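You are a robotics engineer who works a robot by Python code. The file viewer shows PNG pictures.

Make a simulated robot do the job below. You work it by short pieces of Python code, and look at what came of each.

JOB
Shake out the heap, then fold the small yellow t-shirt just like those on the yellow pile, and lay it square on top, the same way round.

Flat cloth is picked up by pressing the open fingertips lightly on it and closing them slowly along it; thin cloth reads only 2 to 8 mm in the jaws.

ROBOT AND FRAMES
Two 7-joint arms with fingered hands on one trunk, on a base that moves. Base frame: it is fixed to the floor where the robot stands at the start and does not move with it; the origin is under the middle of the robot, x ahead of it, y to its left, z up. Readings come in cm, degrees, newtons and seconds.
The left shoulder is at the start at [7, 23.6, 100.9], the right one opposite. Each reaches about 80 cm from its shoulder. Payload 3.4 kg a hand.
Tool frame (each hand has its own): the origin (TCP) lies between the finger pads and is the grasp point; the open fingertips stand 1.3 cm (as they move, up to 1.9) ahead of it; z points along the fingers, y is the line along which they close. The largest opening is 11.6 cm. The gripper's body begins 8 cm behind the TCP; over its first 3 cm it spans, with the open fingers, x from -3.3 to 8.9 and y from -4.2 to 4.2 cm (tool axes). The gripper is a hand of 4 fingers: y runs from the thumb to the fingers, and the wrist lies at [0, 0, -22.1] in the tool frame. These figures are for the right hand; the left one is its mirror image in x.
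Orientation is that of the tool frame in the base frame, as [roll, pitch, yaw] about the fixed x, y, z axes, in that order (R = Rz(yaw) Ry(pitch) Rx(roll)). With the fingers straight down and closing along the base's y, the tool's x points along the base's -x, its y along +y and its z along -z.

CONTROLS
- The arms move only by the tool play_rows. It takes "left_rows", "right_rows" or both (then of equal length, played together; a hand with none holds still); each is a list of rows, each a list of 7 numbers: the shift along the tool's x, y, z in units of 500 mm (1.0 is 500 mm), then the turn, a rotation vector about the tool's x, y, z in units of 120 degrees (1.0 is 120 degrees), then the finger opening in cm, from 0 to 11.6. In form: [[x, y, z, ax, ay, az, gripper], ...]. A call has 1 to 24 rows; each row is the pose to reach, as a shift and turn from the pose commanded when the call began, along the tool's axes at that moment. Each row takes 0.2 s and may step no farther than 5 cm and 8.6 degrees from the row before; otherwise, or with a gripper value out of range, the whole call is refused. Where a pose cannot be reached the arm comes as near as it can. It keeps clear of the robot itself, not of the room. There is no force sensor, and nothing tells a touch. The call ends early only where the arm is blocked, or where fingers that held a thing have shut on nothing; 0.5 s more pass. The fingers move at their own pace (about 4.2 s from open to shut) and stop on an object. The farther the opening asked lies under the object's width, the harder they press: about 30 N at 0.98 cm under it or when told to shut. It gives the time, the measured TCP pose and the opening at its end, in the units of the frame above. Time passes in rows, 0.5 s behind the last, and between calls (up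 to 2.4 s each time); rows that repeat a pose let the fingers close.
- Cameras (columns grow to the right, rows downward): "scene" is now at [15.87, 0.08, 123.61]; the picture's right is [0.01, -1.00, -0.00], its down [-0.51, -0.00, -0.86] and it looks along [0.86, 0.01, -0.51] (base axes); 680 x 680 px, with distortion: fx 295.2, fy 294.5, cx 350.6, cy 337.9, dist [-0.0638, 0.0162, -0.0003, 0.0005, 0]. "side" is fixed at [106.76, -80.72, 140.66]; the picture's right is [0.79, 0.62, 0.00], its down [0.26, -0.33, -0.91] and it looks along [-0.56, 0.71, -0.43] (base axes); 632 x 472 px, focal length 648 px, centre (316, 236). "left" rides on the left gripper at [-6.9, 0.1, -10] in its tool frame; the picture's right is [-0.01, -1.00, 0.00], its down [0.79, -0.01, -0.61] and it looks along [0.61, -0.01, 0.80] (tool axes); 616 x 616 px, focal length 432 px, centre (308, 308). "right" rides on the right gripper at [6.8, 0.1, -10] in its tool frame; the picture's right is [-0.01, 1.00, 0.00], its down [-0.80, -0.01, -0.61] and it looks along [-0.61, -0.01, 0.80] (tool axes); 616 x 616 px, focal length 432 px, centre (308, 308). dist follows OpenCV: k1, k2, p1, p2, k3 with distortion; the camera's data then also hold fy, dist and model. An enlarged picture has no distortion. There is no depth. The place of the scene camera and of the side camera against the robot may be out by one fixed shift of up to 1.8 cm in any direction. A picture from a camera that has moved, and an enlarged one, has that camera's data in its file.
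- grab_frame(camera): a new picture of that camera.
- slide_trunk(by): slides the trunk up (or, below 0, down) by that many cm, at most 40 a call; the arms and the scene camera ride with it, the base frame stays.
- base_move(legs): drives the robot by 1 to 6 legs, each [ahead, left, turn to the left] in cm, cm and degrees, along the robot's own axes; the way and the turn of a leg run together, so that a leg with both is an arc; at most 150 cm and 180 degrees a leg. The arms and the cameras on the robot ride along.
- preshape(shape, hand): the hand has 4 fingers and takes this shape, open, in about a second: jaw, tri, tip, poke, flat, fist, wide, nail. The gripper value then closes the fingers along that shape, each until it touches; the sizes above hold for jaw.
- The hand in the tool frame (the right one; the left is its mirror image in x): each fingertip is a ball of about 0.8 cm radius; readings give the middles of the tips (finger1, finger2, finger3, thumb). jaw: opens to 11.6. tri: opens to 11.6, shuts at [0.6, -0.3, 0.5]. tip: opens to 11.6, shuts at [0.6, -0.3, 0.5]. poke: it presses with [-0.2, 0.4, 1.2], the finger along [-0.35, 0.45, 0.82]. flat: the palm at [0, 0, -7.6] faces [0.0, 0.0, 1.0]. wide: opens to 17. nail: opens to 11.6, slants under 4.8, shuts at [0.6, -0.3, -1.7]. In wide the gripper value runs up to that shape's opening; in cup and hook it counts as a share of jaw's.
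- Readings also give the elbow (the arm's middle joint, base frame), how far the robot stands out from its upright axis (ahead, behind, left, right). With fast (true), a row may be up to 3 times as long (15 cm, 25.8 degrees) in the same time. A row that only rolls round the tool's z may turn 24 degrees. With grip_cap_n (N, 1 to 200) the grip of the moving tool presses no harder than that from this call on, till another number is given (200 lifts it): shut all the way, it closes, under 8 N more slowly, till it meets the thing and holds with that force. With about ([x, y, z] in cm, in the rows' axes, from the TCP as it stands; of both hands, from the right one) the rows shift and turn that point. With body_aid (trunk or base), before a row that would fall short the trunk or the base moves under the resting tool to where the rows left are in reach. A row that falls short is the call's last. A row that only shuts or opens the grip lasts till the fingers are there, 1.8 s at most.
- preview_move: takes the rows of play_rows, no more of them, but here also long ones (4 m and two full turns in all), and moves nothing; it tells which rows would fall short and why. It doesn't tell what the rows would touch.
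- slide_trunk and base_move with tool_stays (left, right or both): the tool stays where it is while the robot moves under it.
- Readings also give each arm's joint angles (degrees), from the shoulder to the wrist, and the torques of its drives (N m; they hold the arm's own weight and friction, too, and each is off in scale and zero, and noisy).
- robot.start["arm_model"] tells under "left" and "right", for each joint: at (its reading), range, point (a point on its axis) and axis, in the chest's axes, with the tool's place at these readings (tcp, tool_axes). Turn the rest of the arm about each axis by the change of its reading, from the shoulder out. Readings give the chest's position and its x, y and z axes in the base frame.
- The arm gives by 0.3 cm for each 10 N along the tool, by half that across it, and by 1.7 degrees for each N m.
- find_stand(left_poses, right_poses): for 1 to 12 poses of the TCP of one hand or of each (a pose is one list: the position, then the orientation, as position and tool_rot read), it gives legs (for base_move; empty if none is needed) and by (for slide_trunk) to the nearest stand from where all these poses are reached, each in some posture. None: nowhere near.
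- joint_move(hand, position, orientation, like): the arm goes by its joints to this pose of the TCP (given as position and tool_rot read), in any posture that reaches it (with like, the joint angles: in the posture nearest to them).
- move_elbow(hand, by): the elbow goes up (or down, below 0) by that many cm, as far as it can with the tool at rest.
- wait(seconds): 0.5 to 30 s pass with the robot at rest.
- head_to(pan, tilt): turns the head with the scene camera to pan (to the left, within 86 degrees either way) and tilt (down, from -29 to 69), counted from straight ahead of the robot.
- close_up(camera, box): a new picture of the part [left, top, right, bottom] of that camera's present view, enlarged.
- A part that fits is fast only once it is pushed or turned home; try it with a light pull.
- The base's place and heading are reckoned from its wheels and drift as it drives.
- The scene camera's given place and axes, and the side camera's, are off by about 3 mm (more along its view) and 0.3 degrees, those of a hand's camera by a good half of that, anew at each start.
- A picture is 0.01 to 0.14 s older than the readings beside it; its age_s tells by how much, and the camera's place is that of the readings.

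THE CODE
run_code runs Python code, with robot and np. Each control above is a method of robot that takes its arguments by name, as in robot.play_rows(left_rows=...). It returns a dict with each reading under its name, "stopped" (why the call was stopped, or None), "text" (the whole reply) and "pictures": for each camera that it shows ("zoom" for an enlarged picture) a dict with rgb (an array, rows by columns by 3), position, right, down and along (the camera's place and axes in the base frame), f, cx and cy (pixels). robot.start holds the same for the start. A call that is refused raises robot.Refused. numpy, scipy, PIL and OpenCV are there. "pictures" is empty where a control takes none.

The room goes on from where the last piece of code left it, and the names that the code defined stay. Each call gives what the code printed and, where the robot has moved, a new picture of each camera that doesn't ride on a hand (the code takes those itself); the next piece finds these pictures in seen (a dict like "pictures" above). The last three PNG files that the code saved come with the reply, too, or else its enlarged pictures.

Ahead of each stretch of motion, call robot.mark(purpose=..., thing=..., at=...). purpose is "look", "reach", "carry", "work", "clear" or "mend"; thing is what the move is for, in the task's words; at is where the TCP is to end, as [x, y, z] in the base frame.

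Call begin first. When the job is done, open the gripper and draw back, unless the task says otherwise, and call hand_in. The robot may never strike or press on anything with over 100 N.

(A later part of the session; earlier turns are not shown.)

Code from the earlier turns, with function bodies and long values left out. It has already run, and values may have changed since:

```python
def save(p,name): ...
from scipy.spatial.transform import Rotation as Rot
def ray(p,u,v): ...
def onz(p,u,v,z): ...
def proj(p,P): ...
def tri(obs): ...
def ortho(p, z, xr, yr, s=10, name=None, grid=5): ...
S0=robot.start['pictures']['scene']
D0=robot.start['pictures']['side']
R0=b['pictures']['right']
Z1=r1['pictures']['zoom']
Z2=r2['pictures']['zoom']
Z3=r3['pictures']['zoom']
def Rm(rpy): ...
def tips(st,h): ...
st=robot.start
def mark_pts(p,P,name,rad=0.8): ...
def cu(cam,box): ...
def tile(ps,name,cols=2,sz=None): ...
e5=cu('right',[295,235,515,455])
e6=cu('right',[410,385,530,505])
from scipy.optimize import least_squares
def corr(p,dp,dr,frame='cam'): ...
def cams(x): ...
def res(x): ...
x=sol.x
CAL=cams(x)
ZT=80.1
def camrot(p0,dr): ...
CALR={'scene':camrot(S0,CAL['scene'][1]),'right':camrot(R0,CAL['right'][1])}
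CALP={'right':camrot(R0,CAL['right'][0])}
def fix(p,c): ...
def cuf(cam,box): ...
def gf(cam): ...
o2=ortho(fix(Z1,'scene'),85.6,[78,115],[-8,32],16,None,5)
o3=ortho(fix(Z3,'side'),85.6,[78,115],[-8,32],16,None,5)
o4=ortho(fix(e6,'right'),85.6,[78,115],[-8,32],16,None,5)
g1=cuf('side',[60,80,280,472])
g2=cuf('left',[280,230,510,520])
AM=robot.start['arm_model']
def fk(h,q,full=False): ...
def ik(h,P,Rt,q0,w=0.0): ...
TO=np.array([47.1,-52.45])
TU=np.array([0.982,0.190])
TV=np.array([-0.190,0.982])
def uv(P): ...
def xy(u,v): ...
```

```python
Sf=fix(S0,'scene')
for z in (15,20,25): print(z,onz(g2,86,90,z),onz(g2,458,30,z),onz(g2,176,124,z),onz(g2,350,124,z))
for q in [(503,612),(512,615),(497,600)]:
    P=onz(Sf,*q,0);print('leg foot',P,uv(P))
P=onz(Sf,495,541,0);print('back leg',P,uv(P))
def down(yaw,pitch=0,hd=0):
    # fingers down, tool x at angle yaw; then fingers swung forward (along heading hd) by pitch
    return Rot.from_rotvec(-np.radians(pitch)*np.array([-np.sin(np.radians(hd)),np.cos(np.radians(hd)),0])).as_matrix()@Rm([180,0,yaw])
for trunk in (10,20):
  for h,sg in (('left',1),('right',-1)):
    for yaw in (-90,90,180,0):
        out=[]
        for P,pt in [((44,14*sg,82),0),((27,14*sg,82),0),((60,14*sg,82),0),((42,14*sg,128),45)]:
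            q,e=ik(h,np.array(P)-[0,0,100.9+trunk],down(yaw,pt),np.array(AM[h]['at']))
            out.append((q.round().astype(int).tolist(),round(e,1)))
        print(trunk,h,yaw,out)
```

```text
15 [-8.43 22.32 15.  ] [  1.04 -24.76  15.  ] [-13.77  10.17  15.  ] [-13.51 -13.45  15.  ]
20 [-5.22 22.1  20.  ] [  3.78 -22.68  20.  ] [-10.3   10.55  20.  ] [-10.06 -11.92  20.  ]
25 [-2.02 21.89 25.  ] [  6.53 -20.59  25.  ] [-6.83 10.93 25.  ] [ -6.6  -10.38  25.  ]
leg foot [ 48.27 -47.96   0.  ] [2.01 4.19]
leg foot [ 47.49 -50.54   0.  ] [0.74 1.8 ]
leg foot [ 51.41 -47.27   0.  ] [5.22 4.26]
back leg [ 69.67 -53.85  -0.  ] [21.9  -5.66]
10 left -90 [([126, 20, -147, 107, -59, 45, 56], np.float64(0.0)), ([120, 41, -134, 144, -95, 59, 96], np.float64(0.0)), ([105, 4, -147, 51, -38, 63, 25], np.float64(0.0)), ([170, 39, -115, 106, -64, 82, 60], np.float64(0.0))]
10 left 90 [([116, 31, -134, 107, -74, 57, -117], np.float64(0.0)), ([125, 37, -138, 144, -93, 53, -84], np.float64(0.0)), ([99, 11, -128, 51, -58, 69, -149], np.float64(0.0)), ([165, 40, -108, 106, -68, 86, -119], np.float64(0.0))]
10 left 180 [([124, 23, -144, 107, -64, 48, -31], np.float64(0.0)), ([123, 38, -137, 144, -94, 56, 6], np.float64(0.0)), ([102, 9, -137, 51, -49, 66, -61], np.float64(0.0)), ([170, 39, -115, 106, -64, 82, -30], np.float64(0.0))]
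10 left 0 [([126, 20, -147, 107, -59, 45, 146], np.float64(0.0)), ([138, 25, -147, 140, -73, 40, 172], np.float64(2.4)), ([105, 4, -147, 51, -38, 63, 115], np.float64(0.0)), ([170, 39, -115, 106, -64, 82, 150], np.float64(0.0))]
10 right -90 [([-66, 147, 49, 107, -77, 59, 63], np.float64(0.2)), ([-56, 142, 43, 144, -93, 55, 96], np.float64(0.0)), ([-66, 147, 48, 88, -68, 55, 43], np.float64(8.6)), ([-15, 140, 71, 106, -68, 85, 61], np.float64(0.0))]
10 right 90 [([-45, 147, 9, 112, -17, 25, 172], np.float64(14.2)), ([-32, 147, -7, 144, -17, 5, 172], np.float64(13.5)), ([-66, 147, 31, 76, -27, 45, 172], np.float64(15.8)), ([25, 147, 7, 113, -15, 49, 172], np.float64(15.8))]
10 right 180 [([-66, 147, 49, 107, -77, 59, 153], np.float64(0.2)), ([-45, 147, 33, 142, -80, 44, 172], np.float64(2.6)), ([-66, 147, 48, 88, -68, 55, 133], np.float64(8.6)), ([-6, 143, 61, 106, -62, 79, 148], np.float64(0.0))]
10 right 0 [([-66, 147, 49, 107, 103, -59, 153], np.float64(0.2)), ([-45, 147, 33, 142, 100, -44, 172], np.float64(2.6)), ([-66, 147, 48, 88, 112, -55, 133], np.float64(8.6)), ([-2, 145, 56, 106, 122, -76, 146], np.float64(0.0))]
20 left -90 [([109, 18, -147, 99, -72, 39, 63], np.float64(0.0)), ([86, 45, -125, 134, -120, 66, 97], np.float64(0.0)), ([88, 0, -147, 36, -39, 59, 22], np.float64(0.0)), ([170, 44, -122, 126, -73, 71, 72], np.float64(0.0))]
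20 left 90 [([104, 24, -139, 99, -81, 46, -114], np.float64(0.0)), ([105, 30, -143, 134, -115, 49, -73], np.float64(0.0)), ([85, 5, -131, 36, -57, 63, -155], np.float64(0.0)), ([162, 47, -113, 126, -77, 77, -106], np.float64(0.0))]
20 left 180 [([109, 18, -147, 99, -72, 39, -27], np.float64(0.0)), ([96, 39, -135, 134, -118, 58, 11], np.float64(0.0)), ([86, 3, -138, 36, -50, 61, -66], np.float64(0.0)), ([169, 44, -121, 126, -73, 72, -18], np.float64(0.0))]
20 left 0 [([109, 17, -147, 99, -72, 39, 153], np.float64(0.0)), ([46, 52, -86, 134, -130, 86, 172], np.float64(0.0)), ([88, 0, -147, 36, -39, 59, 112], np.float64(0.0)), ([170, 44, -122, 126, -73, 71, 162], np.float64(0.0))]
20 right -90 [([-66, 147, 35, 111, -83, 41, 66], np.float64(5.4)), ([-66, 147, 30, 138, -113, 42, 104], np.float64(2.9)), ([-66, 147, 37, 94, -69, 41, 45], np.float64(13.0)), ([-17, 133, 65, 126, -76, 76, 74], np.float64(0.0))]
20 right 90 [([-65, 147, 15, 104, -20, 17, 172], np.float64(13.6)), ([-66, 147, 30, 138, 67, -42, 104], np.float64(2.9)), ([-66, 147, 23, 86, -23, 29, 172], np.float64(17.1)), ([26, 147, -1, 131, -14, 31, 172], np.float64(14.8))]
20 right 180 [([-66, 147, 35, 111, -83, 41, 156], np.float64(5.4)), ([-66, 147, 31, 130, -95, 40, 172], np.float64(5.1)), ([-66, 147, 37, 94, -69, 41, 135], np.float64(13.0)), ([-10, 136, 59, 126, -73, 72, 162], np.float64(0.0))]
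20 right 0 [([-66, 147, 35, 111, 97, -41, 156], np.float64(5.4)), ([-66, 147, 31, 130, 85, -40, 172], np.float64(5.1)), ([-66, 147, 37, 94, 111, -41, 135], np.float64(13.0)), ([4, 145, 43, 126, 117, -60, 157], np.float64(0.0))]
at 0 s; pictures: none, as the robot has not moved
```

```python
def leg_to(st,X,Y,H):
    x0,y0,h0=st['robot x, y, heading'];th=np.radians(H-h0);c,s=np.cos(np.radians(h0)),np.sin(np.radians(h0))
    d=np.array([[c,s],[-s,c]])@np.array([X-x0,Y-y0])
    if abs(th)>1e-4:
        V=np.array([[np.sin(th),-(1-np.cos(th))],[1-np.cos(th),np.sin(th)]])/th;d=np.linalg.solve(V,d)
    return [float(d[0]),float(d[1]),float(H-h0)]
def show(s):
    for k in ['stopped','clock','left_position','left_tool_rot','left_width','left_joint angles','right_position','right_tool_rot','right_width','right_joint angles','robot x, y, heading','chest position']:
        print(k,s.get(k),end=' | ')
    print()
T=xy(-21,33);lg=leg_to(st,T[0],T[1],11);print(lg)
robot.mark(purpose='reach',thing='heap (small yellow t-shirt)',at=[60.5,-6,82])
st=robot.base_move(legs=[lg]);show(st)
st=robot.slide_trunk(by=12);show(st)
st=robot.head_to(pan=0,tilt=52);show(st)
print(st['text'])
```

```text
[17.40949651510463, -26.05644924172299, 10.9]
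stopped None | clock 2.2 | left_position [66.04, 2.48, 107.46] | left_tool_rot [-179.9, 0.0, -169.2] | left_width 11.58 | left_joint angles [144.2, 20.5, -129.0, 63.5, -40.4, 101.9, -59.5] | right_position [59.06, -36.67, 115.49] | right_tool_rot [-180.0, 0.1, -169.3] | right_width 11.58 | right_joint angles [-15.7, 146.6, 56.8, 83.4, -34.1, 112.5, 133.1] | robot x, y, heading [19.81, -24.8, 10.5] | chest position [20.14, -24.39, 100.93] | 
stopped None | clock 4.3 | left_position [66.29, 2.33, 119.35] | left_tool_rot [180.0, -0.2, -169.3] | left_width 11.58 | left_joint angles [144.2, 20.4, -129.3, 63.4, -40.2, 101.8, -59.7] | right_position [59.36, -36.82, 127.35] | right_tool_rot [179.9, -0.1, -169.3] | right_width 11.58 | right_joint angles [-15.8, 146.6, 56.8, 83.3, -34.1, 112.5, 133.1] | robot x, y, heading [19.83, -24.82, 10.5] | chest position [20.36, -24.54, 112.89] | 
stopped None | clock 5.6 | left_position [66.28, 2.32, 119.39] | left_tool_rot [180.0, -0.1, -169.3] | left_width 11.58 | left_joint angles [144.2, 20.3, -129.3, 63.4, -40.1, 101.9, -59.7] | right_position [59.35, -36.84, 127.36] | right_tool_rot [179.9, -0.1, -169.3] | right_width 11.58 | right_joint angles [-15.8, 146.6, 56.8, 83.3, -34.1, 112.6, 133.0] | robot x, y, heading [19.83, -24.82, 10.5] | chest position [20.35, -24.54, 112.89] | 
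clock: 5.6
left_position: [66.28, 2.32, 119.39]
left_tool_rot: [180.0, -0.1, -169.3]
left_width: 11.58
left_shape: jaw
left_fingertips: [[-1.9, 6.51, 0.55], [1.9, 6.61, 0.52], [1.84, -6.6, 0.5], [-1.89, -6.62, 0.48]]
left_joint angles: [144.2, 20.3, -129.3, 63.4, -40.1, 101.9, -59.7]
left_joint torques: [10.11, 0.02, 3.33, -4.1, -0.01, 0.07, 0.09]
left_elbow: [37.8, 10.3, 133.3]
right_position: [59.35, -36.84, 127.36]
right_tool_rot: [179.9, -0.1, -169.3]
right_width: 11.58
right_shape: jaw
right_fingertips: [[1.94, 6.61, 0.5], [-1.94, 6.55, 0.38], [-1.91, -6.6, 0.51], [1.88, -6.58, 0.48]]
right_joint angles: [-15.8, 146.6, 56.8, 83.3, -34.1, 112.6, 133.0]
right_joint torques: [6.68, 2.25, 2.97, -4.22, 0.04, 0.05, -0.09]
right_elbow: [41.7, -57.8, 135.7]
trunk travel left (down, up): [-63.6, 30.4]
robot x, y, heading: [19.83, -24.82, 10.5]
stands out: [60.0, 26.0, 39.0, 44.0]
chest position: [20.35, -24.54, 112.89]
chest axes: [[0.9826, 0.1856, -0.0024], [-0.1856, 0.9826, 0.0002], [0.0024, 0.0003, 1.0]]
head pan, tilt: [0.0, 52.1]
at 6 s; pictures: scene, side
```

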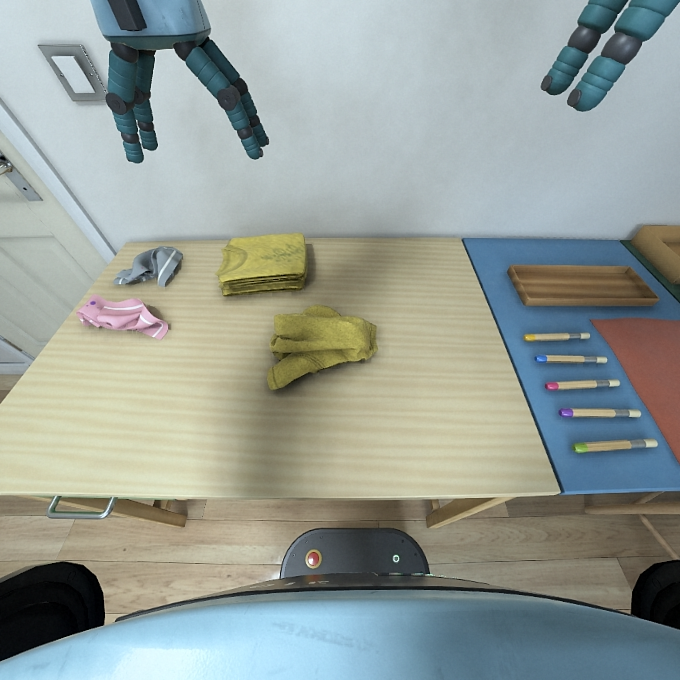

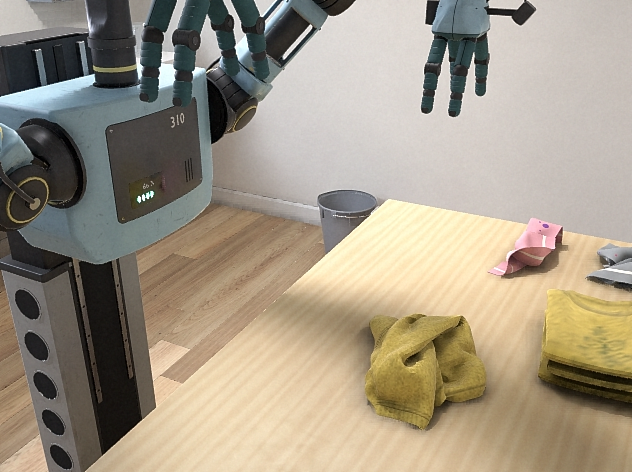

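```python
h1=cuf('scene',[260,285,385,410]);h2=cuf('scene',[208,208,322,322]);h3=cuf('left',[330,0,616,200]);h4=gf('right');h5=gf('left')
tile([h1,h2],'t1.png');tile([h4,h5],'t2.png')
S1=fix(seen['scene'],'scene');print(S1['position'],S1['along'])
ortho(S1,ZT,[25,125],[-65,65],7,'o1.png',10)
```

```text
[ 33.57 -21.1  130.89] [ 0.6   0.11 -0.79]
at 6 s; pictures: t1.png, t2.png, o1.png
```

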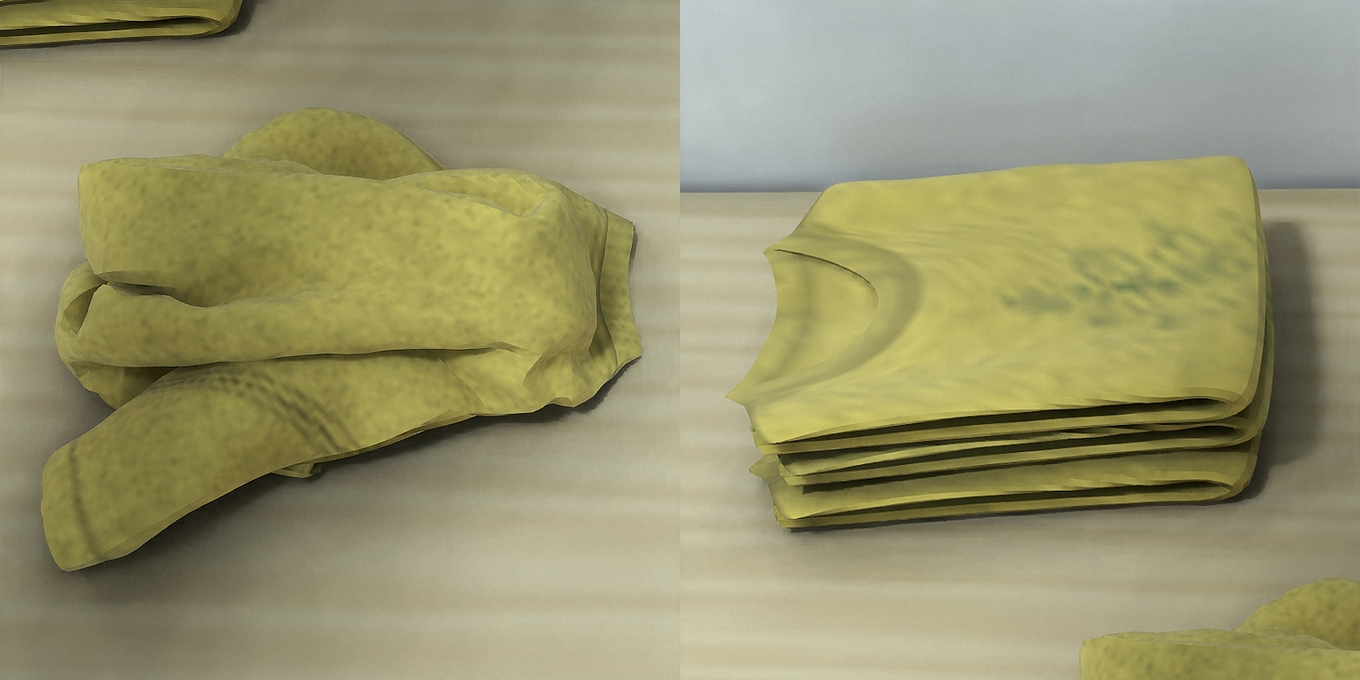

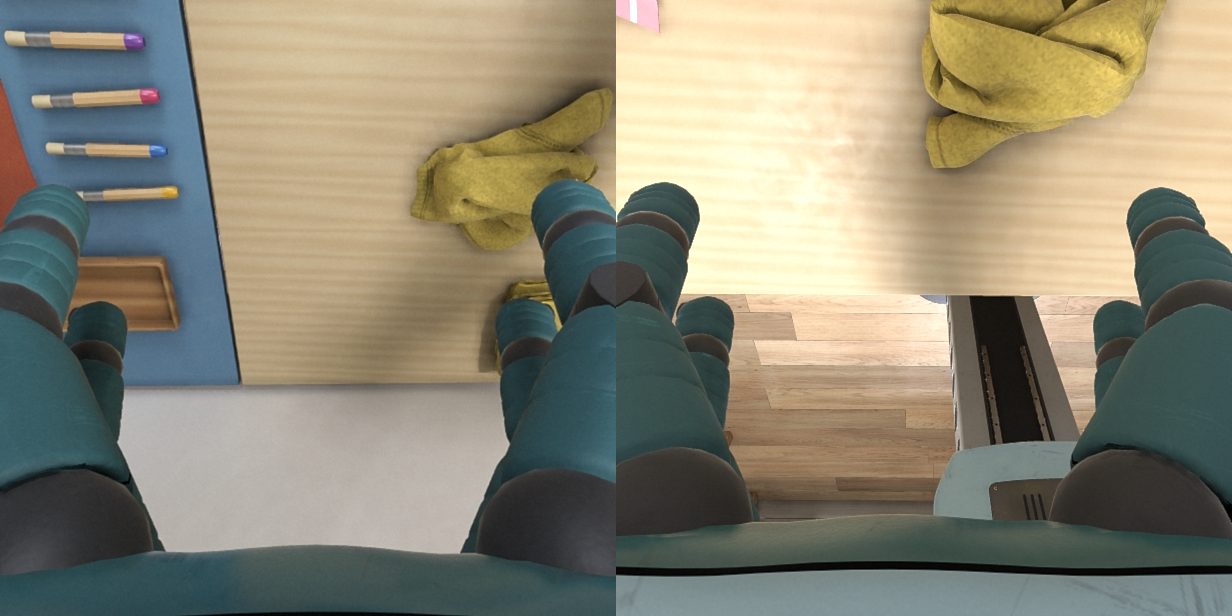

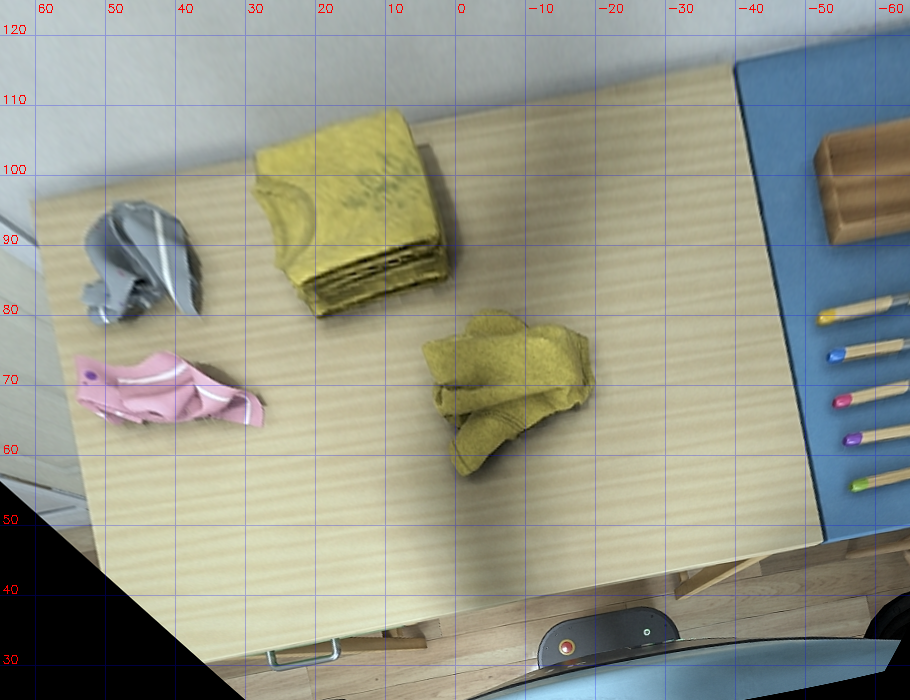

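```python
k1=cuf('left',[295,0,555,260]);k2=cuf('right',[400,65,616,281])
tile([k1,k2],'t1.png')
k3=cuf('side',[350,300,500,440]); save(k3,'z.png')
```

```text
at 6 s; pictures: t1.png, z.png
```

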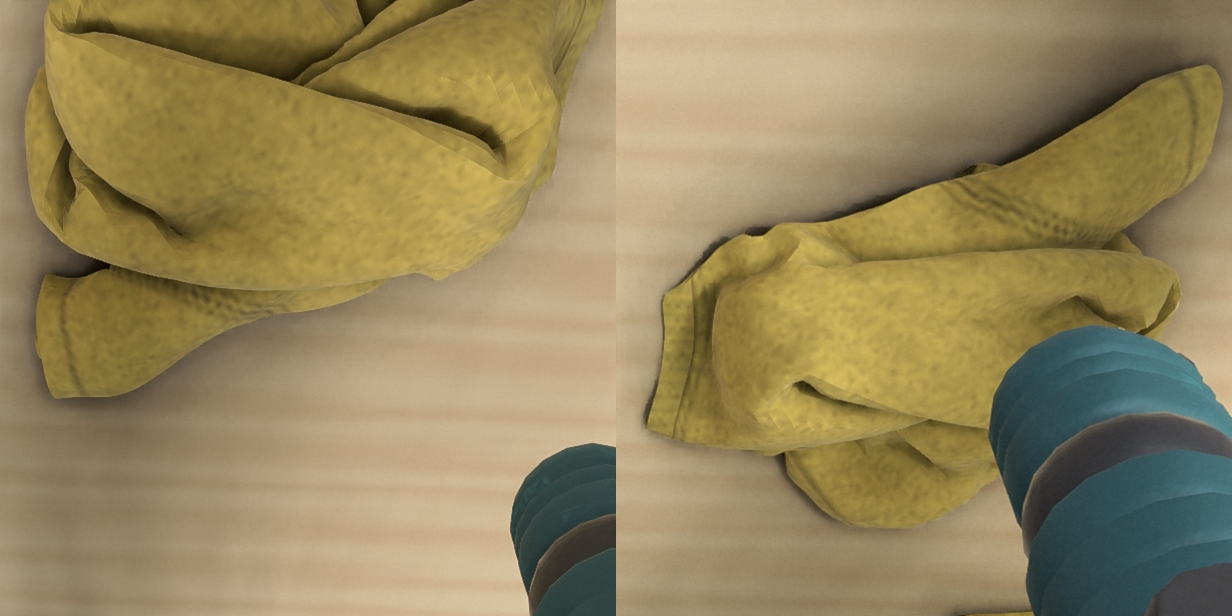

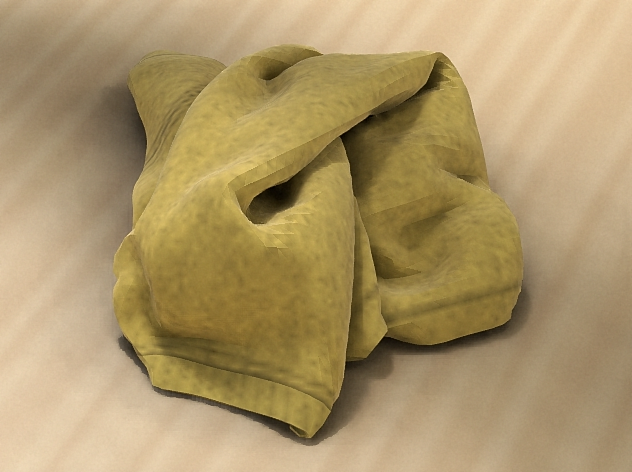

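```python
print('cuff corner',tri([(h1,62,571),(k2,594,66),(k1,53,397)]))
print('cuff line at edge',tri([(h1,101,563),(k2,564,72),(k1,88,395)]))
print('cuff line far',tri([(h1,75,443),(k2,572,184),(k1,74,279)]))
print('seam at edge',tri([(h1,358,449),(k2,331,182),(k1,243,324)]), tri([(h1,358,449),(k2,331,182)]))
print('under piece',tri([(h1,310,477),(k2,358,164)]))
print('collar corner near',tri([(h1,641,356),(k2,47,293)]),'far',tri([(h1,634,225),(k2,30,428)]))
print('old views: seam',tri([(fix(Z2,'scene'),445,412),(fix(e5,'right'),243,195)]),'cuff',tri([(fix(Z2,'scene'),197,552),(fix(e5,'right'),465,66)]))
o1=ortho(h1,82,[52,84],[-24,8],20,None,2);o2=ortho(k2,82,[52,84],[-24,8],20,None,2)
tile([o1,o2],'t1.png')
```

```text
cuff corner (array([56.51, -1.03, 80.43]), [0.38, 0.08, 0.4])
cuff line at edge (array([56.94, -2.49, 80.85]), [0.29, 0.09, 0.23])
cuff line far (array([61.37, -0.23, 81.3 ]), [0.1, 0.67, 0.59])
seam at edge (array([62.4 , -9.7 , 81.07]), [1.15, 0.43, 1.55]) (array([ 62.35, -10.85,  82.54]), [0.01, 0.01])
under piece (array([61.79, -9.13, 80.87]), [0.07, 0.07])
collar corner near (array([ 69.82, -20.34,  80.2 ]), [0.12, 0.12]) far (array([ 76.33, -19.12,  80.4 ]), [0.0, 0.0])
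old views: seam (array([ 61.75, -10.6 ,  82.19]), [0.13, 0.13]) cuff (array([56.15, -1.42, 80.71]), [0.04, 0.04])
at 6 s; pictures: t1.png
```

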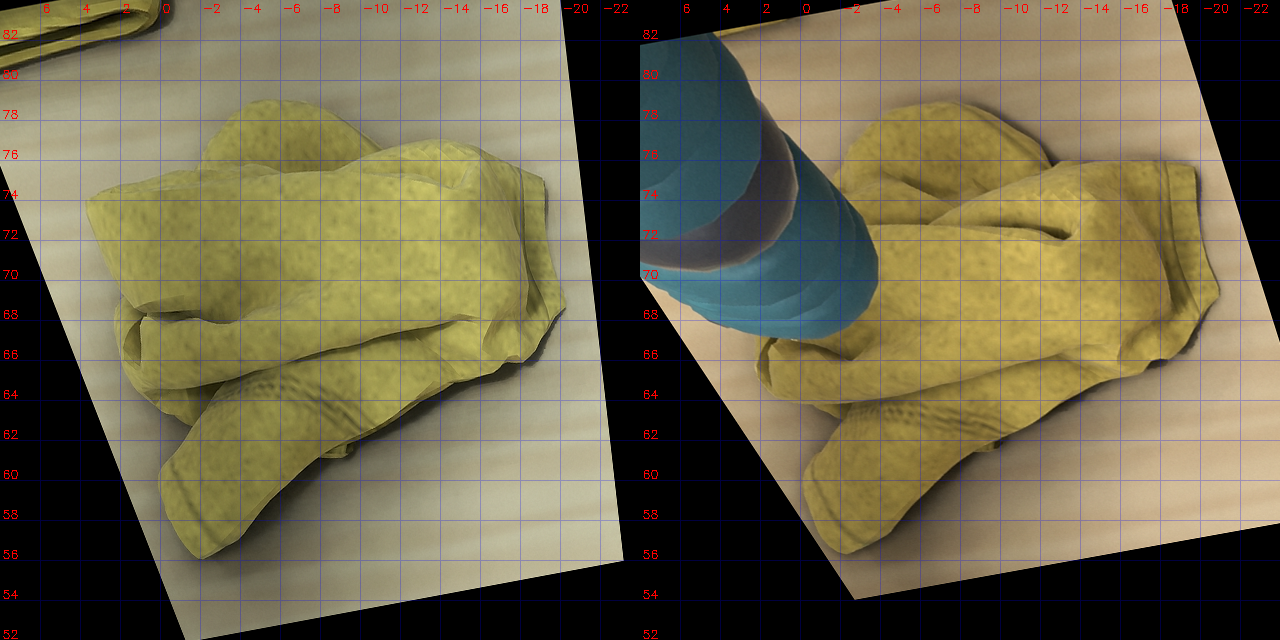

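```python
from scipy.ndimage import gaussian_filter, uniform_filter
def sweep(ps,xr,yr,zs,s=10,win=9,hp=3):
    sc=[]
    for z in zs:
        ims=[]
        for p in ps:
            g=ortho(p,z,xr,yr,s,None,0).astype(np.float32)
            g=np.log(g[...,0]+g[...,1]+10); g=gaussian_filter(g,0.7)-gaussian_filter(g,hp); ims.append(g)
        tot=0;n=0
        for i in range(len(ims)):
            for j in range(i+1,len(ims)):
                a_,b_=ims[i],ims[j]
                tot=tot+gaussian_filter(a_*b_,win/2)/np.sqrt(gaussian_filter(a_*a_,win/2)*gaussian_filter(b_*b_,win/2)+1e-10);n+=1
        sc.append(tot/n)
    sc=np.array(sc);k=sc.argmax(0)
    return np.array(zs)[k],sc.max(0)
zs=np.arange(79.6,87.5,0.1)
xr,yr=[54,70],[-18,2]
Hm,Q=sweep([h1,k2],xr,yr,zs,s=14,win=11,hp=4)
print('     '+' '.join('%5d'%y for y in range(1,-17,-1)))
for X in range(68,55,-1):
    print('%4d '%X+' '.join(('%5.1f'%Hm[int((xr[1]-X)*14),int((yr[1]-y)*14)] if Q[int((xr[1]-X)*14),int((yr[1]-y)*14)]>0.5 else '    .') for y in range(1,-17,-1)))
Hm,Q=sweep([h1,k1],xr,yr,zs,s=14,win=11,hp=4)
for X in range(68,55,-1):
    print('%4d '%X+' '.join(('%5.1f'%Hm[int((xr[1]-X)*14),int((yr[1]-y)*14)] if Q[int((xr[1]-X)*14),int((yr[1]-y)*14)]>0.5 else '    .') for y in range(1,-17,-1)))
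```

```text
1     0    -1    -2    -3    -4    -5    -6    -7    -8    -9   -10   -11   -12   -13   -14   -15   -16
  68     .     .     .     .     .     .     .     .     .     .  84.1  84.5     .  83.7     .     .     .     .
  67     .     .     .     .     .     .     .     .     .     .     .     .     .     .     .     .     .     .
  66     .     .     .  85.4  85.6  85.8     .     .     .     .     .     .     .     .  85.4  85.3     .  85.2
  65     .  84.2  84.4  85.4  85.6  85.8  86.0  86.2     .  86.6  85.7  85.7  85.5  85.5  85.4  82.3  82.2  82.1
  64     .  81.0     .     .  84.3  84.5  84.9  85.2  85.5  85.6  85.7  85.7  85.6  85.6  82.3  82.3  82.0  82.0
  63     .  81.1     .     .     .  84.5  84.9  85.3     .  85.8  85.9     .  82.5  82.4  80.9  81.4  82.2     .
  62  81.3     .  87.2     .     .     .  84.5     .     .     .  80.3  82.0  82.1  82.3  80.4  80.6  80.8  80.7
  61     .     .  87.3     .  85.9  85.9     .     .  83.1  83.2  81.1  80.6  82.2  82.8     .  80.6     .  80.7
  60     .     .  82.3  82.6  85.9  86.6     .  83.3  83.9  83.6  81.4  80.5  80.8     .     .     .     .  80.4
  59     .     .     .  82.5     .     .     .  84.1  84.2  84.1  83.2     .     .  80.9  87.5     .     .  80.4
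  58     .     .  82.8  82.3  86.2     .     .  85.3  84.8  84.3  84.8     .     .     .     .  87.4     .     .
  57     .     .  82.6  81.5  81.8  82.2  80.5  84.8  85.5  85.0  85.5     .     .     .     .     .     .     .
  56     .     .     .     .  81.6  82.0     .     .     .     .     .  82.5  82.6  82.2  82.4     .     .  86.0
  68     .     .     .     .     .     .     .     .     .  80.0     .     .     .     .     .     .     .     .
  67  82.2  84.7     .  85.4     .     .     .     .  81.1     .     .     .     .     .     .     .     .     .
  66  82.4     .     .  85.4  85.6  85.8     .     .     .     .     .     .     .     .  85.0     .  85.1     .
  65     .  83.2     .  85.3     .  85.8  82.5     .     .     .     .     .  85.2  85.1  85.0  81.6  81.7  82.0
  64     .     .  83.8  83.9  84.2  84.4  84.8  85.0  85.2  85.3  86.2  86.1  86.0     .  87.4  87.4  81.6  83.4
  63     .     .  83.9  83.9  84.2  84.4  84.8     .     .  79.6  86.3  86.2  81.8  81.9  82.0  87.4  84.6  84.8
  62  87.3     .     .     .     .     .     .     .     .  79.6     .  81.5  81.7  81.8     .  84.3  80.2  80.2
  61  86.6     .     .     .     .     .     .  81.7  81.7  81.7     .     .     .     .     .  87.1  87.4  87.5
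  60  86.3  86.5     .     .     .     .  81.8  81.7  81.7  81.6     .     .     .  86.2  86.6  86.9  85.2  85.2
  59  86.6  86.7     .     .     .  81.8  81.8  81.8  81.7     .     .     .     .  86.3     .  85.3  85.2  80.1
  58     .     .     .     .  81.3  81.6  81.7  81.8     .     .     .     .  84.0  80.0  80.1  80.1  80.2  80.2
  57     .     .     .  81.0  81.2  81.4  81.6  82.6  79.9     .  82.4  80.2  80.2  80.1  80.2  80.2  82.9  82.9
  56     .     .     .  80.9  81.2  81.5  80.1  80.2  80.0  80.2     .  85.1  82.8  82.8  82.8  82.8  82.9  84.2
at 6 s; pictures: none, as the robot has not moved
```

```python
from scipy.interpolate import PchipInterpolator, CubicSpline
from scipy.spatial.transform import Slerp
CMD={}
def sync(s,hands=('left','right')):
    for h in hands:
        g=CMD[h][2] if h in CMD else 11.6
        CMD[h]=[np.array(s[h+'_position'],float),Rm(s[h+'_tool_rot']),g]
sync(st)
def ori(az,t=0.,side=0.):
    """tool x along az-90 (closing line along az, y toward az+180); fingers swung by t toward az, by side toward az+90"""
    a=np.radians(az);m=np.array([np.cos(a),np.sin(a),0]);e=np.array([np.sin(a),-np.cos(a),0]);Z=np.array([0,0,1.])
    z=-np.cos(np.radians(t))*Z+np.sin(np.radians(t))*m
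    R_=np.stack([e,np.cross(z,e),z],1)
    return Rot.from_rotvec(np.radians(side)*m).as_matrix()@R_
def sample(h,keys,ts):
    # keys: list of (t,P,R,g); t in 0..1
    k=[(0.,*CMD[h])]+list(keys)
    T_=np.array([a[0] for a in k]);P=np.array([a[1] for a in k],float)
    Pi=(PchipInterpolator(T_,P) if len(k)>2 else (lambda t:P[0]+np.outer(t/T_[-1],P[1]-P[0])))(ts)
    Ri=Slerp(T_,Rot.from_matrix(np.array([a[2] for a in k])))(np.clip(ts,0,T_[-1])).as_matrix()
    G=np.array([k[min(np.searchsorted(T_,t-1e-9),len(k)-1)][3] for t in ts])
    return Pi,Ri,G
def torows(h,Pi,Ri,G):
    P0,R0_,_=CMD[h]
    return [[*map(float,R0_.T@(p-P0)/50),*map(float,np.degrees(Rot.from_matrix(R0_.T@r).as_rotvec())/120),float(g)] for p,r,g in zip(Pi,Ri,G)]
def steps(h,Pi,Ri):
    P=np.vstack([CMD[h][0],Pi]);Rr=Rot.from_matrix(np.concatenate([[CMD[h][1]],Ri]))
    return np.linalg.norm(np.diff(P,axis=0),axis=1).max(),np.degrees((Rr[:-1].inv()*Rr[1:]).magnitude()).max()
def ease(n,a=0.25):
    t=np.arange(1,n+1)/n;v=1/(1-a)
    return np.where(t<a,v*t*t/(2*a),np.where(t>1-a,1-v*(1-t)**2/(2*a),v*(t-a/2)))
def plan(keys,n=None,vmax=4.5,wmax=8.3,nmin=2):
    for n_ in ([n] if n else range(nmin,200)):
        ts=ease(n_);S={h:sample(h,k,ts) for h,k in keys.items()}
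        m=np.array([steps(h,*S[h][:2]) for h in S]).max(0)
        if n or (m[0]<=vmax and m[1]<=wmax): return S
def play(S,**kw):
    global st
    n=len(next(iter(S.values()))[0]);i=0
    while i<n:
        j=min(n,i+24)
        st=robot.play_rows(**{h+'_rows':torows(h,S[h][0][i:j],S[h][1][i:j],S[h][2][i:j]) for h in S},**kw)
        for h in S: CMD[h]=[S[h][0][j-1].copy(),S[h][1][j-1].copy(),float(S[h][2][j-1])]
        if st['stopped']:
            print('STOPPED',st['stopped']);print(st['text'][:600]);sync(st,list(S));break
        i=j
    for h in S:
        print(h,'n',n,'pos',st[h+'_position'],'err',(np.array(st[h+'_position'])-CMD[h][0]).round(2),'rot err %.1f'%np.degrees(Rot.from_matrix(Rm(st[h+'_tool_rot']).T@CMD[h][1]).magnitude()),'w',st[h+'_width'],'q',st[h+'_joint angles'])
    return st
def prev(S):
    n=len(next(iter(S.values()))[0]);idx=np.unique(np.linspace(0,n-1,min(n,24)).round().astype(int))
    r=robot.preview_move(**{h+'_rows':torows(h,S[h][0][idx],S[h][1][idx],S[h][2][idx]) for h in S});print(n,r['text']);return r
az=44;m_=np.array([np.cos(np.radians(az)),np.sin(np.radians(az)),0])
RG=ori(az,40);tipc=np.array([59.3,-6.1,82.7])+1.8*m_
PG=tipc-0.9*RG[:,2];PP=PG-6*RG[:,2]-0.8*m_
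print(PG,PP)
S=plan({'left':[(1,PP,RG,3.6)]});r=prev(S)
```

```text
[60.18 -5.25 83.39] [56.83 -8.49 87.99]
21 every row is in reach
left fingertips at the last pose, as now bent (base frame): [[52.0, -10.4, 83.4], [54.6, -13.1, 83.4], [61.9, -6.1, 91.9], [59.3, -3.4, 91.9]]
at 6 s; pictures: scene, side
```

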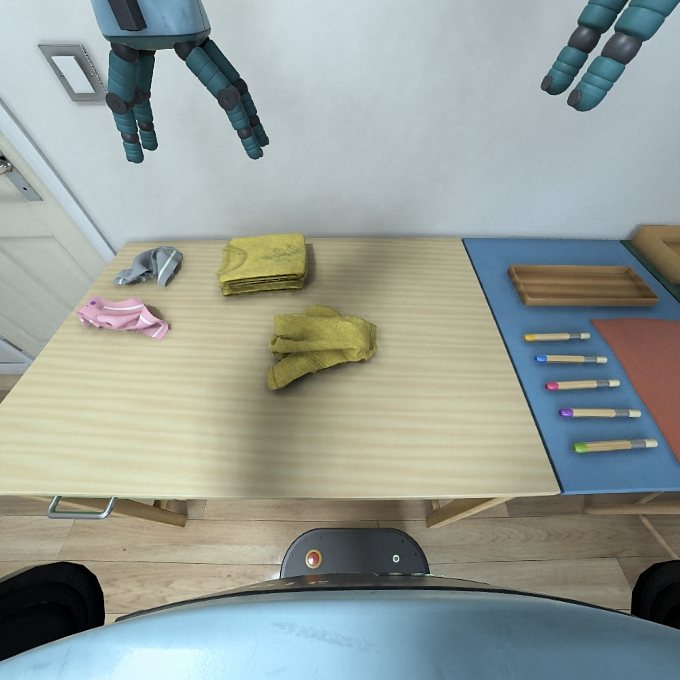

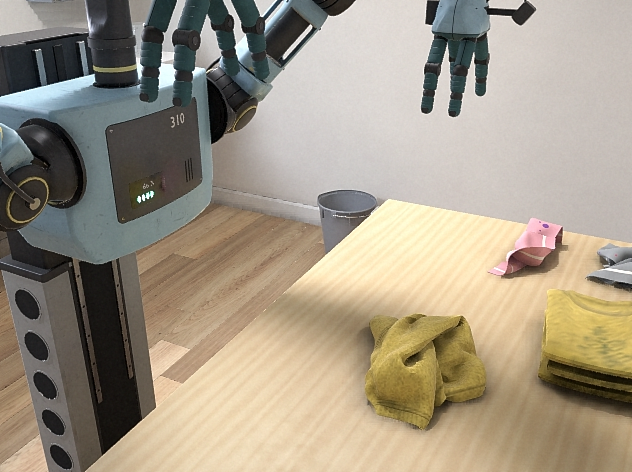

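```python
robot.mark(purpose='reach',thing='sleeve of the yellow t-shirt in the heap',at=[float(v) for v in PG])
st=play(S);print(st['left_fingertips'],tips(st,'left'))
l1=gf('left');save(l1,'l.png')
```

```text
left n 21 pos [56.73, -8.47, 88.05] err [-0.1   0.02  0.06] rot err 0.2 w 3.56 q [126.6, 0.0, -129.1, 127.1, -100.2, 74.5, 154.4]
[[-1.92, 2.62, 0.57], [1.86, 2.55, 0.54], [1.94, -2.59, 0.47], [-1.96, -2.58, 0.51]] [[ 54.21  -8.22  85.94]
 [ 56.86 -10.92  85.99]
 [ 59.73  -8.29  89.35]
 [ 57.03  -5.46  89.32]]
at 11 s; pictures: scene, side, l.png
```

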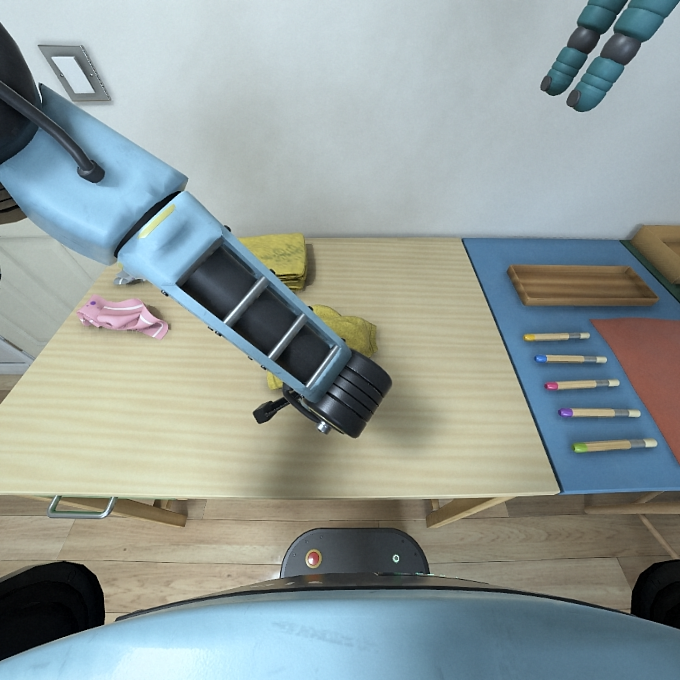

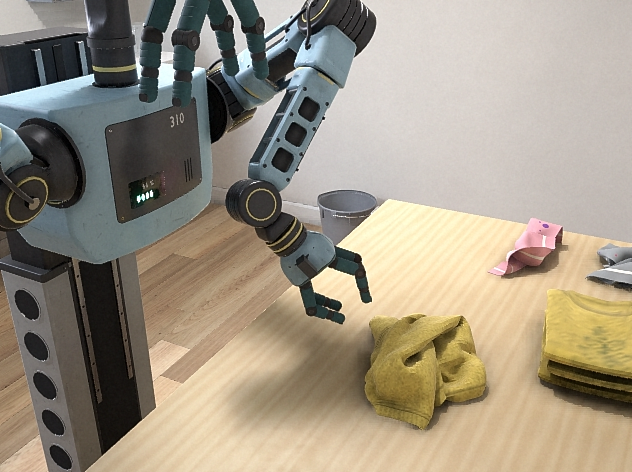

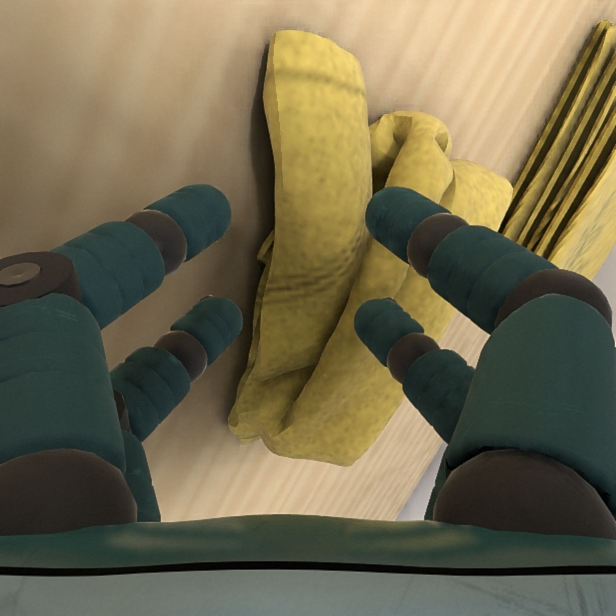

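```python
print('cuff corner',tri([(h1,62,571),(k2,594,66),(k1,53,397),(l1,275,31)]))
print('cuff line',tri([(h1,101,563),(k2,564,72),(k1,88,395),(l1,273,72)]))
print('seam',tri([(h1,358,449),(k2,331,182),(l1,266,301)]))
print('under',tri([(h1,310,477),(k2,358,164),(l1,259,257)]))
Hm,Q=sweep([h1,l1],xr,yr,zs,s=14,win=11,hp=4)
print('     '+' '.join('%5d'%y for y in range(1,-17,-1)))
for X in range(66,55,-1):
    print('%4d '%X+' '.join(('%5.1f'%Hm[int((xr[1]-X)*14),int((yr[1]-y)*14)] if Q[int((xr[1]-X)*14),int((yr[1]-y)*14)]>0.45 else '    .') for y in range(1,-17,-1)))
# table height from wood grain
def tablez(p,q,xr,yr,zs=np.arange(78,82.5,0.05)):
    out=[]
    for z in zs:
        g=[np.log(ortho(k,z,xr,yr,8,None,0).astype(np.float32).sum(-1)+10) for k in (p,q)]
        g=[gaussian_filter(a_,1)-gaussian_filter(a_,8) for a_ in g]
        out.append((g[0]*g[1]).mean()/g[0].std()/g[1].std())
    return zs[np.argmax(out)].round(2),np.max(out).round(2)
print(tablez(h4,h5,[48,55],[-14,6]),tablez(h4,S1,[50,80],[-40,-24]),tablez(h5,S1,[42,55],[-10,20]), tablez(l1,h5,[52,56],[-9,-2]))
```

```text
cuff corner (array([56.51, -1.08, 80.4 ]), [0.34, 0.06, 0.45, 0.18])
cuff line (array([56.96, -2.51, 80.89]), [0.27, 0.1, 0.26, 0.05])
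seam (array([ 62.59, -10.55,  81.78]), [0.24, 0.13, 0.14])
under (array([61.93, -8.93, 80.41]), [0.16, 0.11, 0.09])
         1     0    -1    -2    -3    -4    -5    -6    -7    -8    -9   -10   -11   -12   -13   -14   -15   -16
  66  84.0  84.0     .     .     .     .     .     .     .  83.8  83.9  83.9  83.8  83.8  83.7  83.5     .     .
  65  79.6  83.5  82.2  82.3  81.8     .     .     .  83.8  83.9  83.9  84.0  83.8  81.0     .     .     .     .
  64  79.6     .  82.1  82.3  81.6     .     .     .  83.7  83.5     .     .     .     .     .     .     .     .
  63     .     .     .  81.6  81.9  82.9     .  79.6  79.6  84.3     .     .     .     .     .     .     .     .
  62  80.6  79.6  81.3  81.6  82.3  82.8  79.6  79.6  79.6     .     .  79.6     .     .     .     .  81.5  81.4
  61  80.5  80.1  81.4  81.8  82.3  82.4  79.6  79.6  79.6  79.6     .     .     .     .     .     .  81.8  81.5
  60  80.0  81.0  80.9  81.8  82.0  82.0  79.6  79.7  80.0     .     .     .     .     .     .     .     .     .
  59  79.9  81.2  80.3  80.8  81.4  79.6  79.8  79.6  80.9     .     .     .     .     .     .     .     .  86.6
  58  81.1  81.8  83.0  80.9     .  79.6  79.6  80.4  81.9     .     .     .     .     .     .     .  87.0     .
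  57  82.3  82.9  83.7     .  79.6  79.8     .  81.4  83.0     .     .     .     .  87.4     .     .  83.4     .
  56  83.4  84.3  84.9  85.5     .  79.6     .  79.6     .     .     .     .     .     .     .  84.3  83.6     .
(np.float64(79.85), np.float32(0.22)) (np.float64(78.0), np.float32(0.06)) (np.float64(80.1), np.float32(0.84)) (np.float64(82.3), np.float32(0.01))
at 11 s; pictures: none, as the robot has not moved
```

```python
ZT=80.0
def edge3(p,u,v,q,poly):
    poly=np.array(poly,float);best=None
    for z in np.arange(79,86,0.02):
        P=onz(p,u,v,z);w=proj(q,P)[0]
        d=min(np.linalg.norm(w-(a_+np.clip((w-a_)@(b_-a_)/((b_-a_)@(b_-a_)),0,1)*(b_-a_))) for a_,b_ in zip(poly[:-1],poly[1:]))
        if best is None or d<best[0]: best=(d,P)
    return best[1].round(2)
polyk2=[(594,66),(564,72),(527,84),(490,110),(450,137),(410,158),(380,167),(331,182),(280,200),(230,219)]
polyh1=[(62,571),(101,563),(130,553),(165,526),(220,497),(275,472),(358,449),(420,428)]
for u,v in [(264,100),(271,140),(274,180),(274,220),(270,255),(258,300)]:
    print(edge3(l1,u,v,k2,polyk2),edge3(l1,u,v,h1,polyh1))
```

```text
[57.47 -3.44 80.64] [58.55 -2.95 79.02]
[57.96 -4.63 81.66] [59.97 -3.99 79.  ]
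[59.72 -5.63 80.94] [60.89 -5.4  79.54]
[61.12 -7.01 80.74] [62.04 -6.94 79.74]
[61.73 -8.48 81.1 ] [62.97 -8.51 79.84]
[ 63.27 -10.78  80.52] [ 64.86 -11.05  79.  ]
at 11 s; pictures: none, as the robot has not moved
```

```python
RG=ori(az,20);tipc=np.array([59.7,-6.2,81.62])+1.05*m_
PG=tipc-0.5*RG[:,2]
S=plan({'left':[(0.6,PG+[0,0,3.0]-0.6*m_,ori(az,24),2.6),(1,PG,RG,2.6)]},vmax=2.2)
st=play(S);print(tips(st,'left'))
l2=gf('left')
def close(hs,dz=0,n=5,g=0.0,shift=None,**kw):
    S={}
    for h in hs:
        P,R_,g0=CMD[h];d=np.array([0,0,dz],float)+(0 if shift is None else np.array(shift[h]))
        f=np.arange(1,n+1)/n
        G=g0+(g-g0)*f
        S[h]=(np.vstack([P+np.outer(f,d),P+d]),np.array([R_]*(n+1)),np.append(G,g))
    return play(S,**kw)
st=close(['left'],dz=-0.4,n=5);print(tips(st,'left'))
l3=gf('left');tile([l2,l3],'t1.png')
```

```text
left n 6 pos [60.19, -5.54, 82.2] err [-0.14  0.05  0.11] rot err 0.1 w 2.61 q [112.2, 20.8, -130.3, 117.1, -103.1, 64.6, 130.3]
[[57.58 -5.44 81.  ]
 [60.3  -8.15 81.02]
 [63.09 -5.4  82.42]
 [60.39 -2.72 82.41]]
left n 6 pos [60.23, -5.54, 81.79] err [-0.1   0.05  0.1 ] rot err 0.2 w 1.35 q [111.5, 20.5, -130.6, 116.7, -103.7, 64.5, 130.6]
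[[58.55 -4.53 81.45]
 [61.09 -7.37 81.37]
 [62.18 -6.26 81.88]
 [59.5  -3.58 81.94]]
at 14 s; pictures: scene, side, t1.png
```

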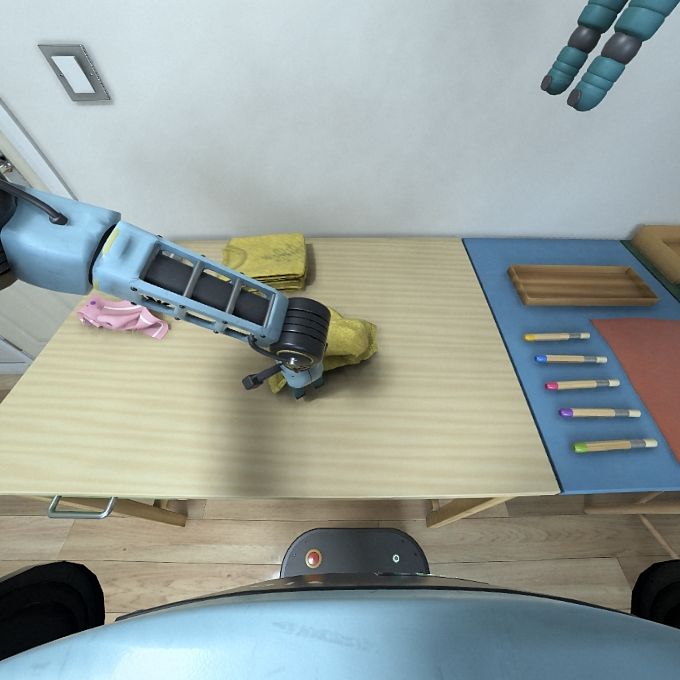

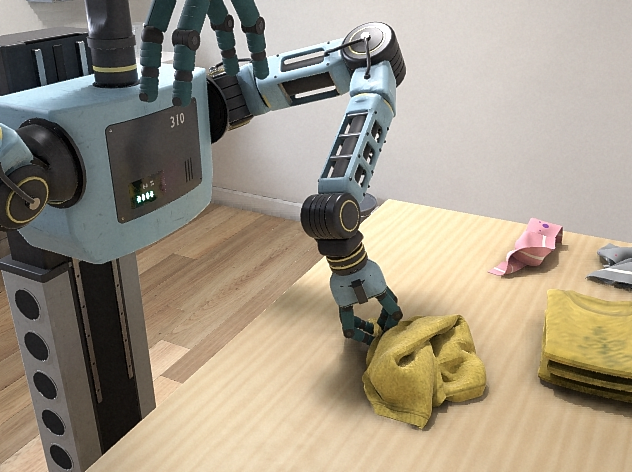

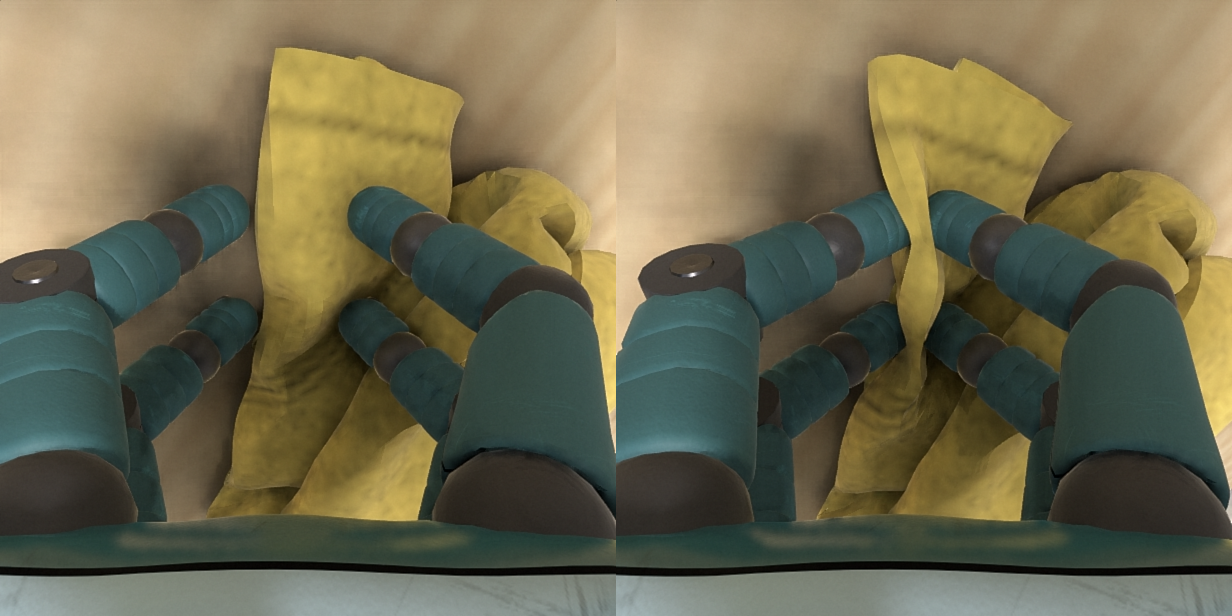

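```python
def W(u,v,z): return np.array([*xy(u,v),z])
HD=10.9
P1=W(29,46,134);R1=ori(HD+5,65)
P0=CMD['left'][0]
S=plan({'left':[(0.25,P0+[1.5,0,13],ori(38,28),0),(1,P1,R1,0)]},vmax=3.6);r=prev(S)
q,e=ik('left',Rm([0,0,-10.7]).dot(P1-np.array(st['chest position'])),Rm([0,0,-10.7])@R1,np.array(st['left_joint angles']));print(q,e,fk('left',q,True)[2])
```

```text
20 every row is in reach
left fingertips at the last pose, as now bent (base frame): [[66.0, 0.0, 133.5], [67.1, -3.6, 133.2], [67.7, -3.4, 134.8], [66.7, 0.2, 134.8]]
[ 155.36   37.27 -104.87  104.34  -95.06   80.18   69.99] 0.0009866061523669035 [[ 6.76 16.94  0.02]
 [ 6.76 23.63  0.02]
 [ 9.47 28.59  5.96]
 [17.16 37.99 21.04]
 [22.1  30.43 25.62]
 [29.93 11.96 30.45]
 [34.89 12.41 28.13]]
at 14 s; pictures: scene, side
```

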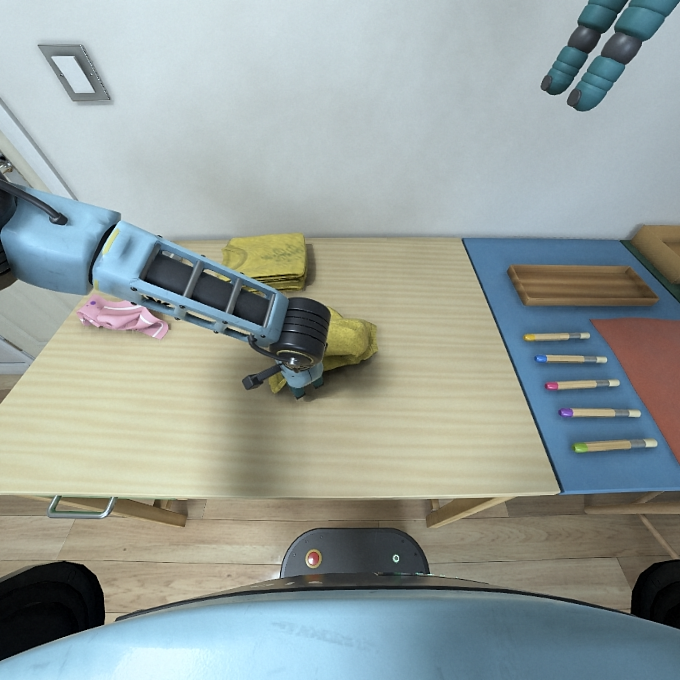

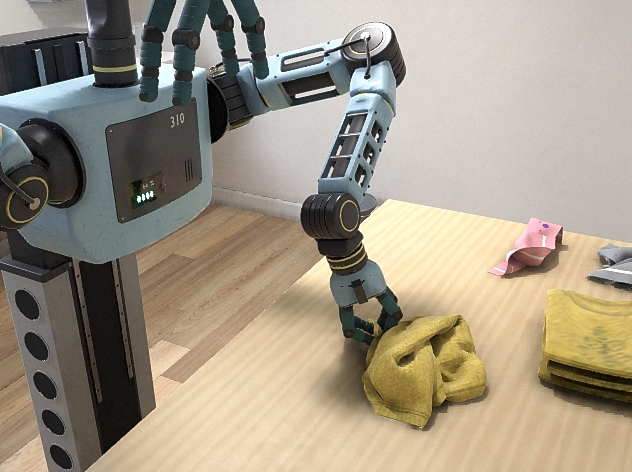

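```python
robot.mark(purpose='work',thing='heap: lift it to shake it out',at=[float(v) for v in P1])
st=play(S)
l4=gf('left');r4=gf('right');tile([l4,r4],'t1.png')
```

```text
left n 20 pos [66.73, -1.71, 134.04] err [-0.11  0.06  0.04] rot err 0.2 w 1.35 q [152.6, 38.0, -100.9, 104.6, -96.9, 83.1, 69.8]
at 20 s; pictures: scene, side, t1.png
```

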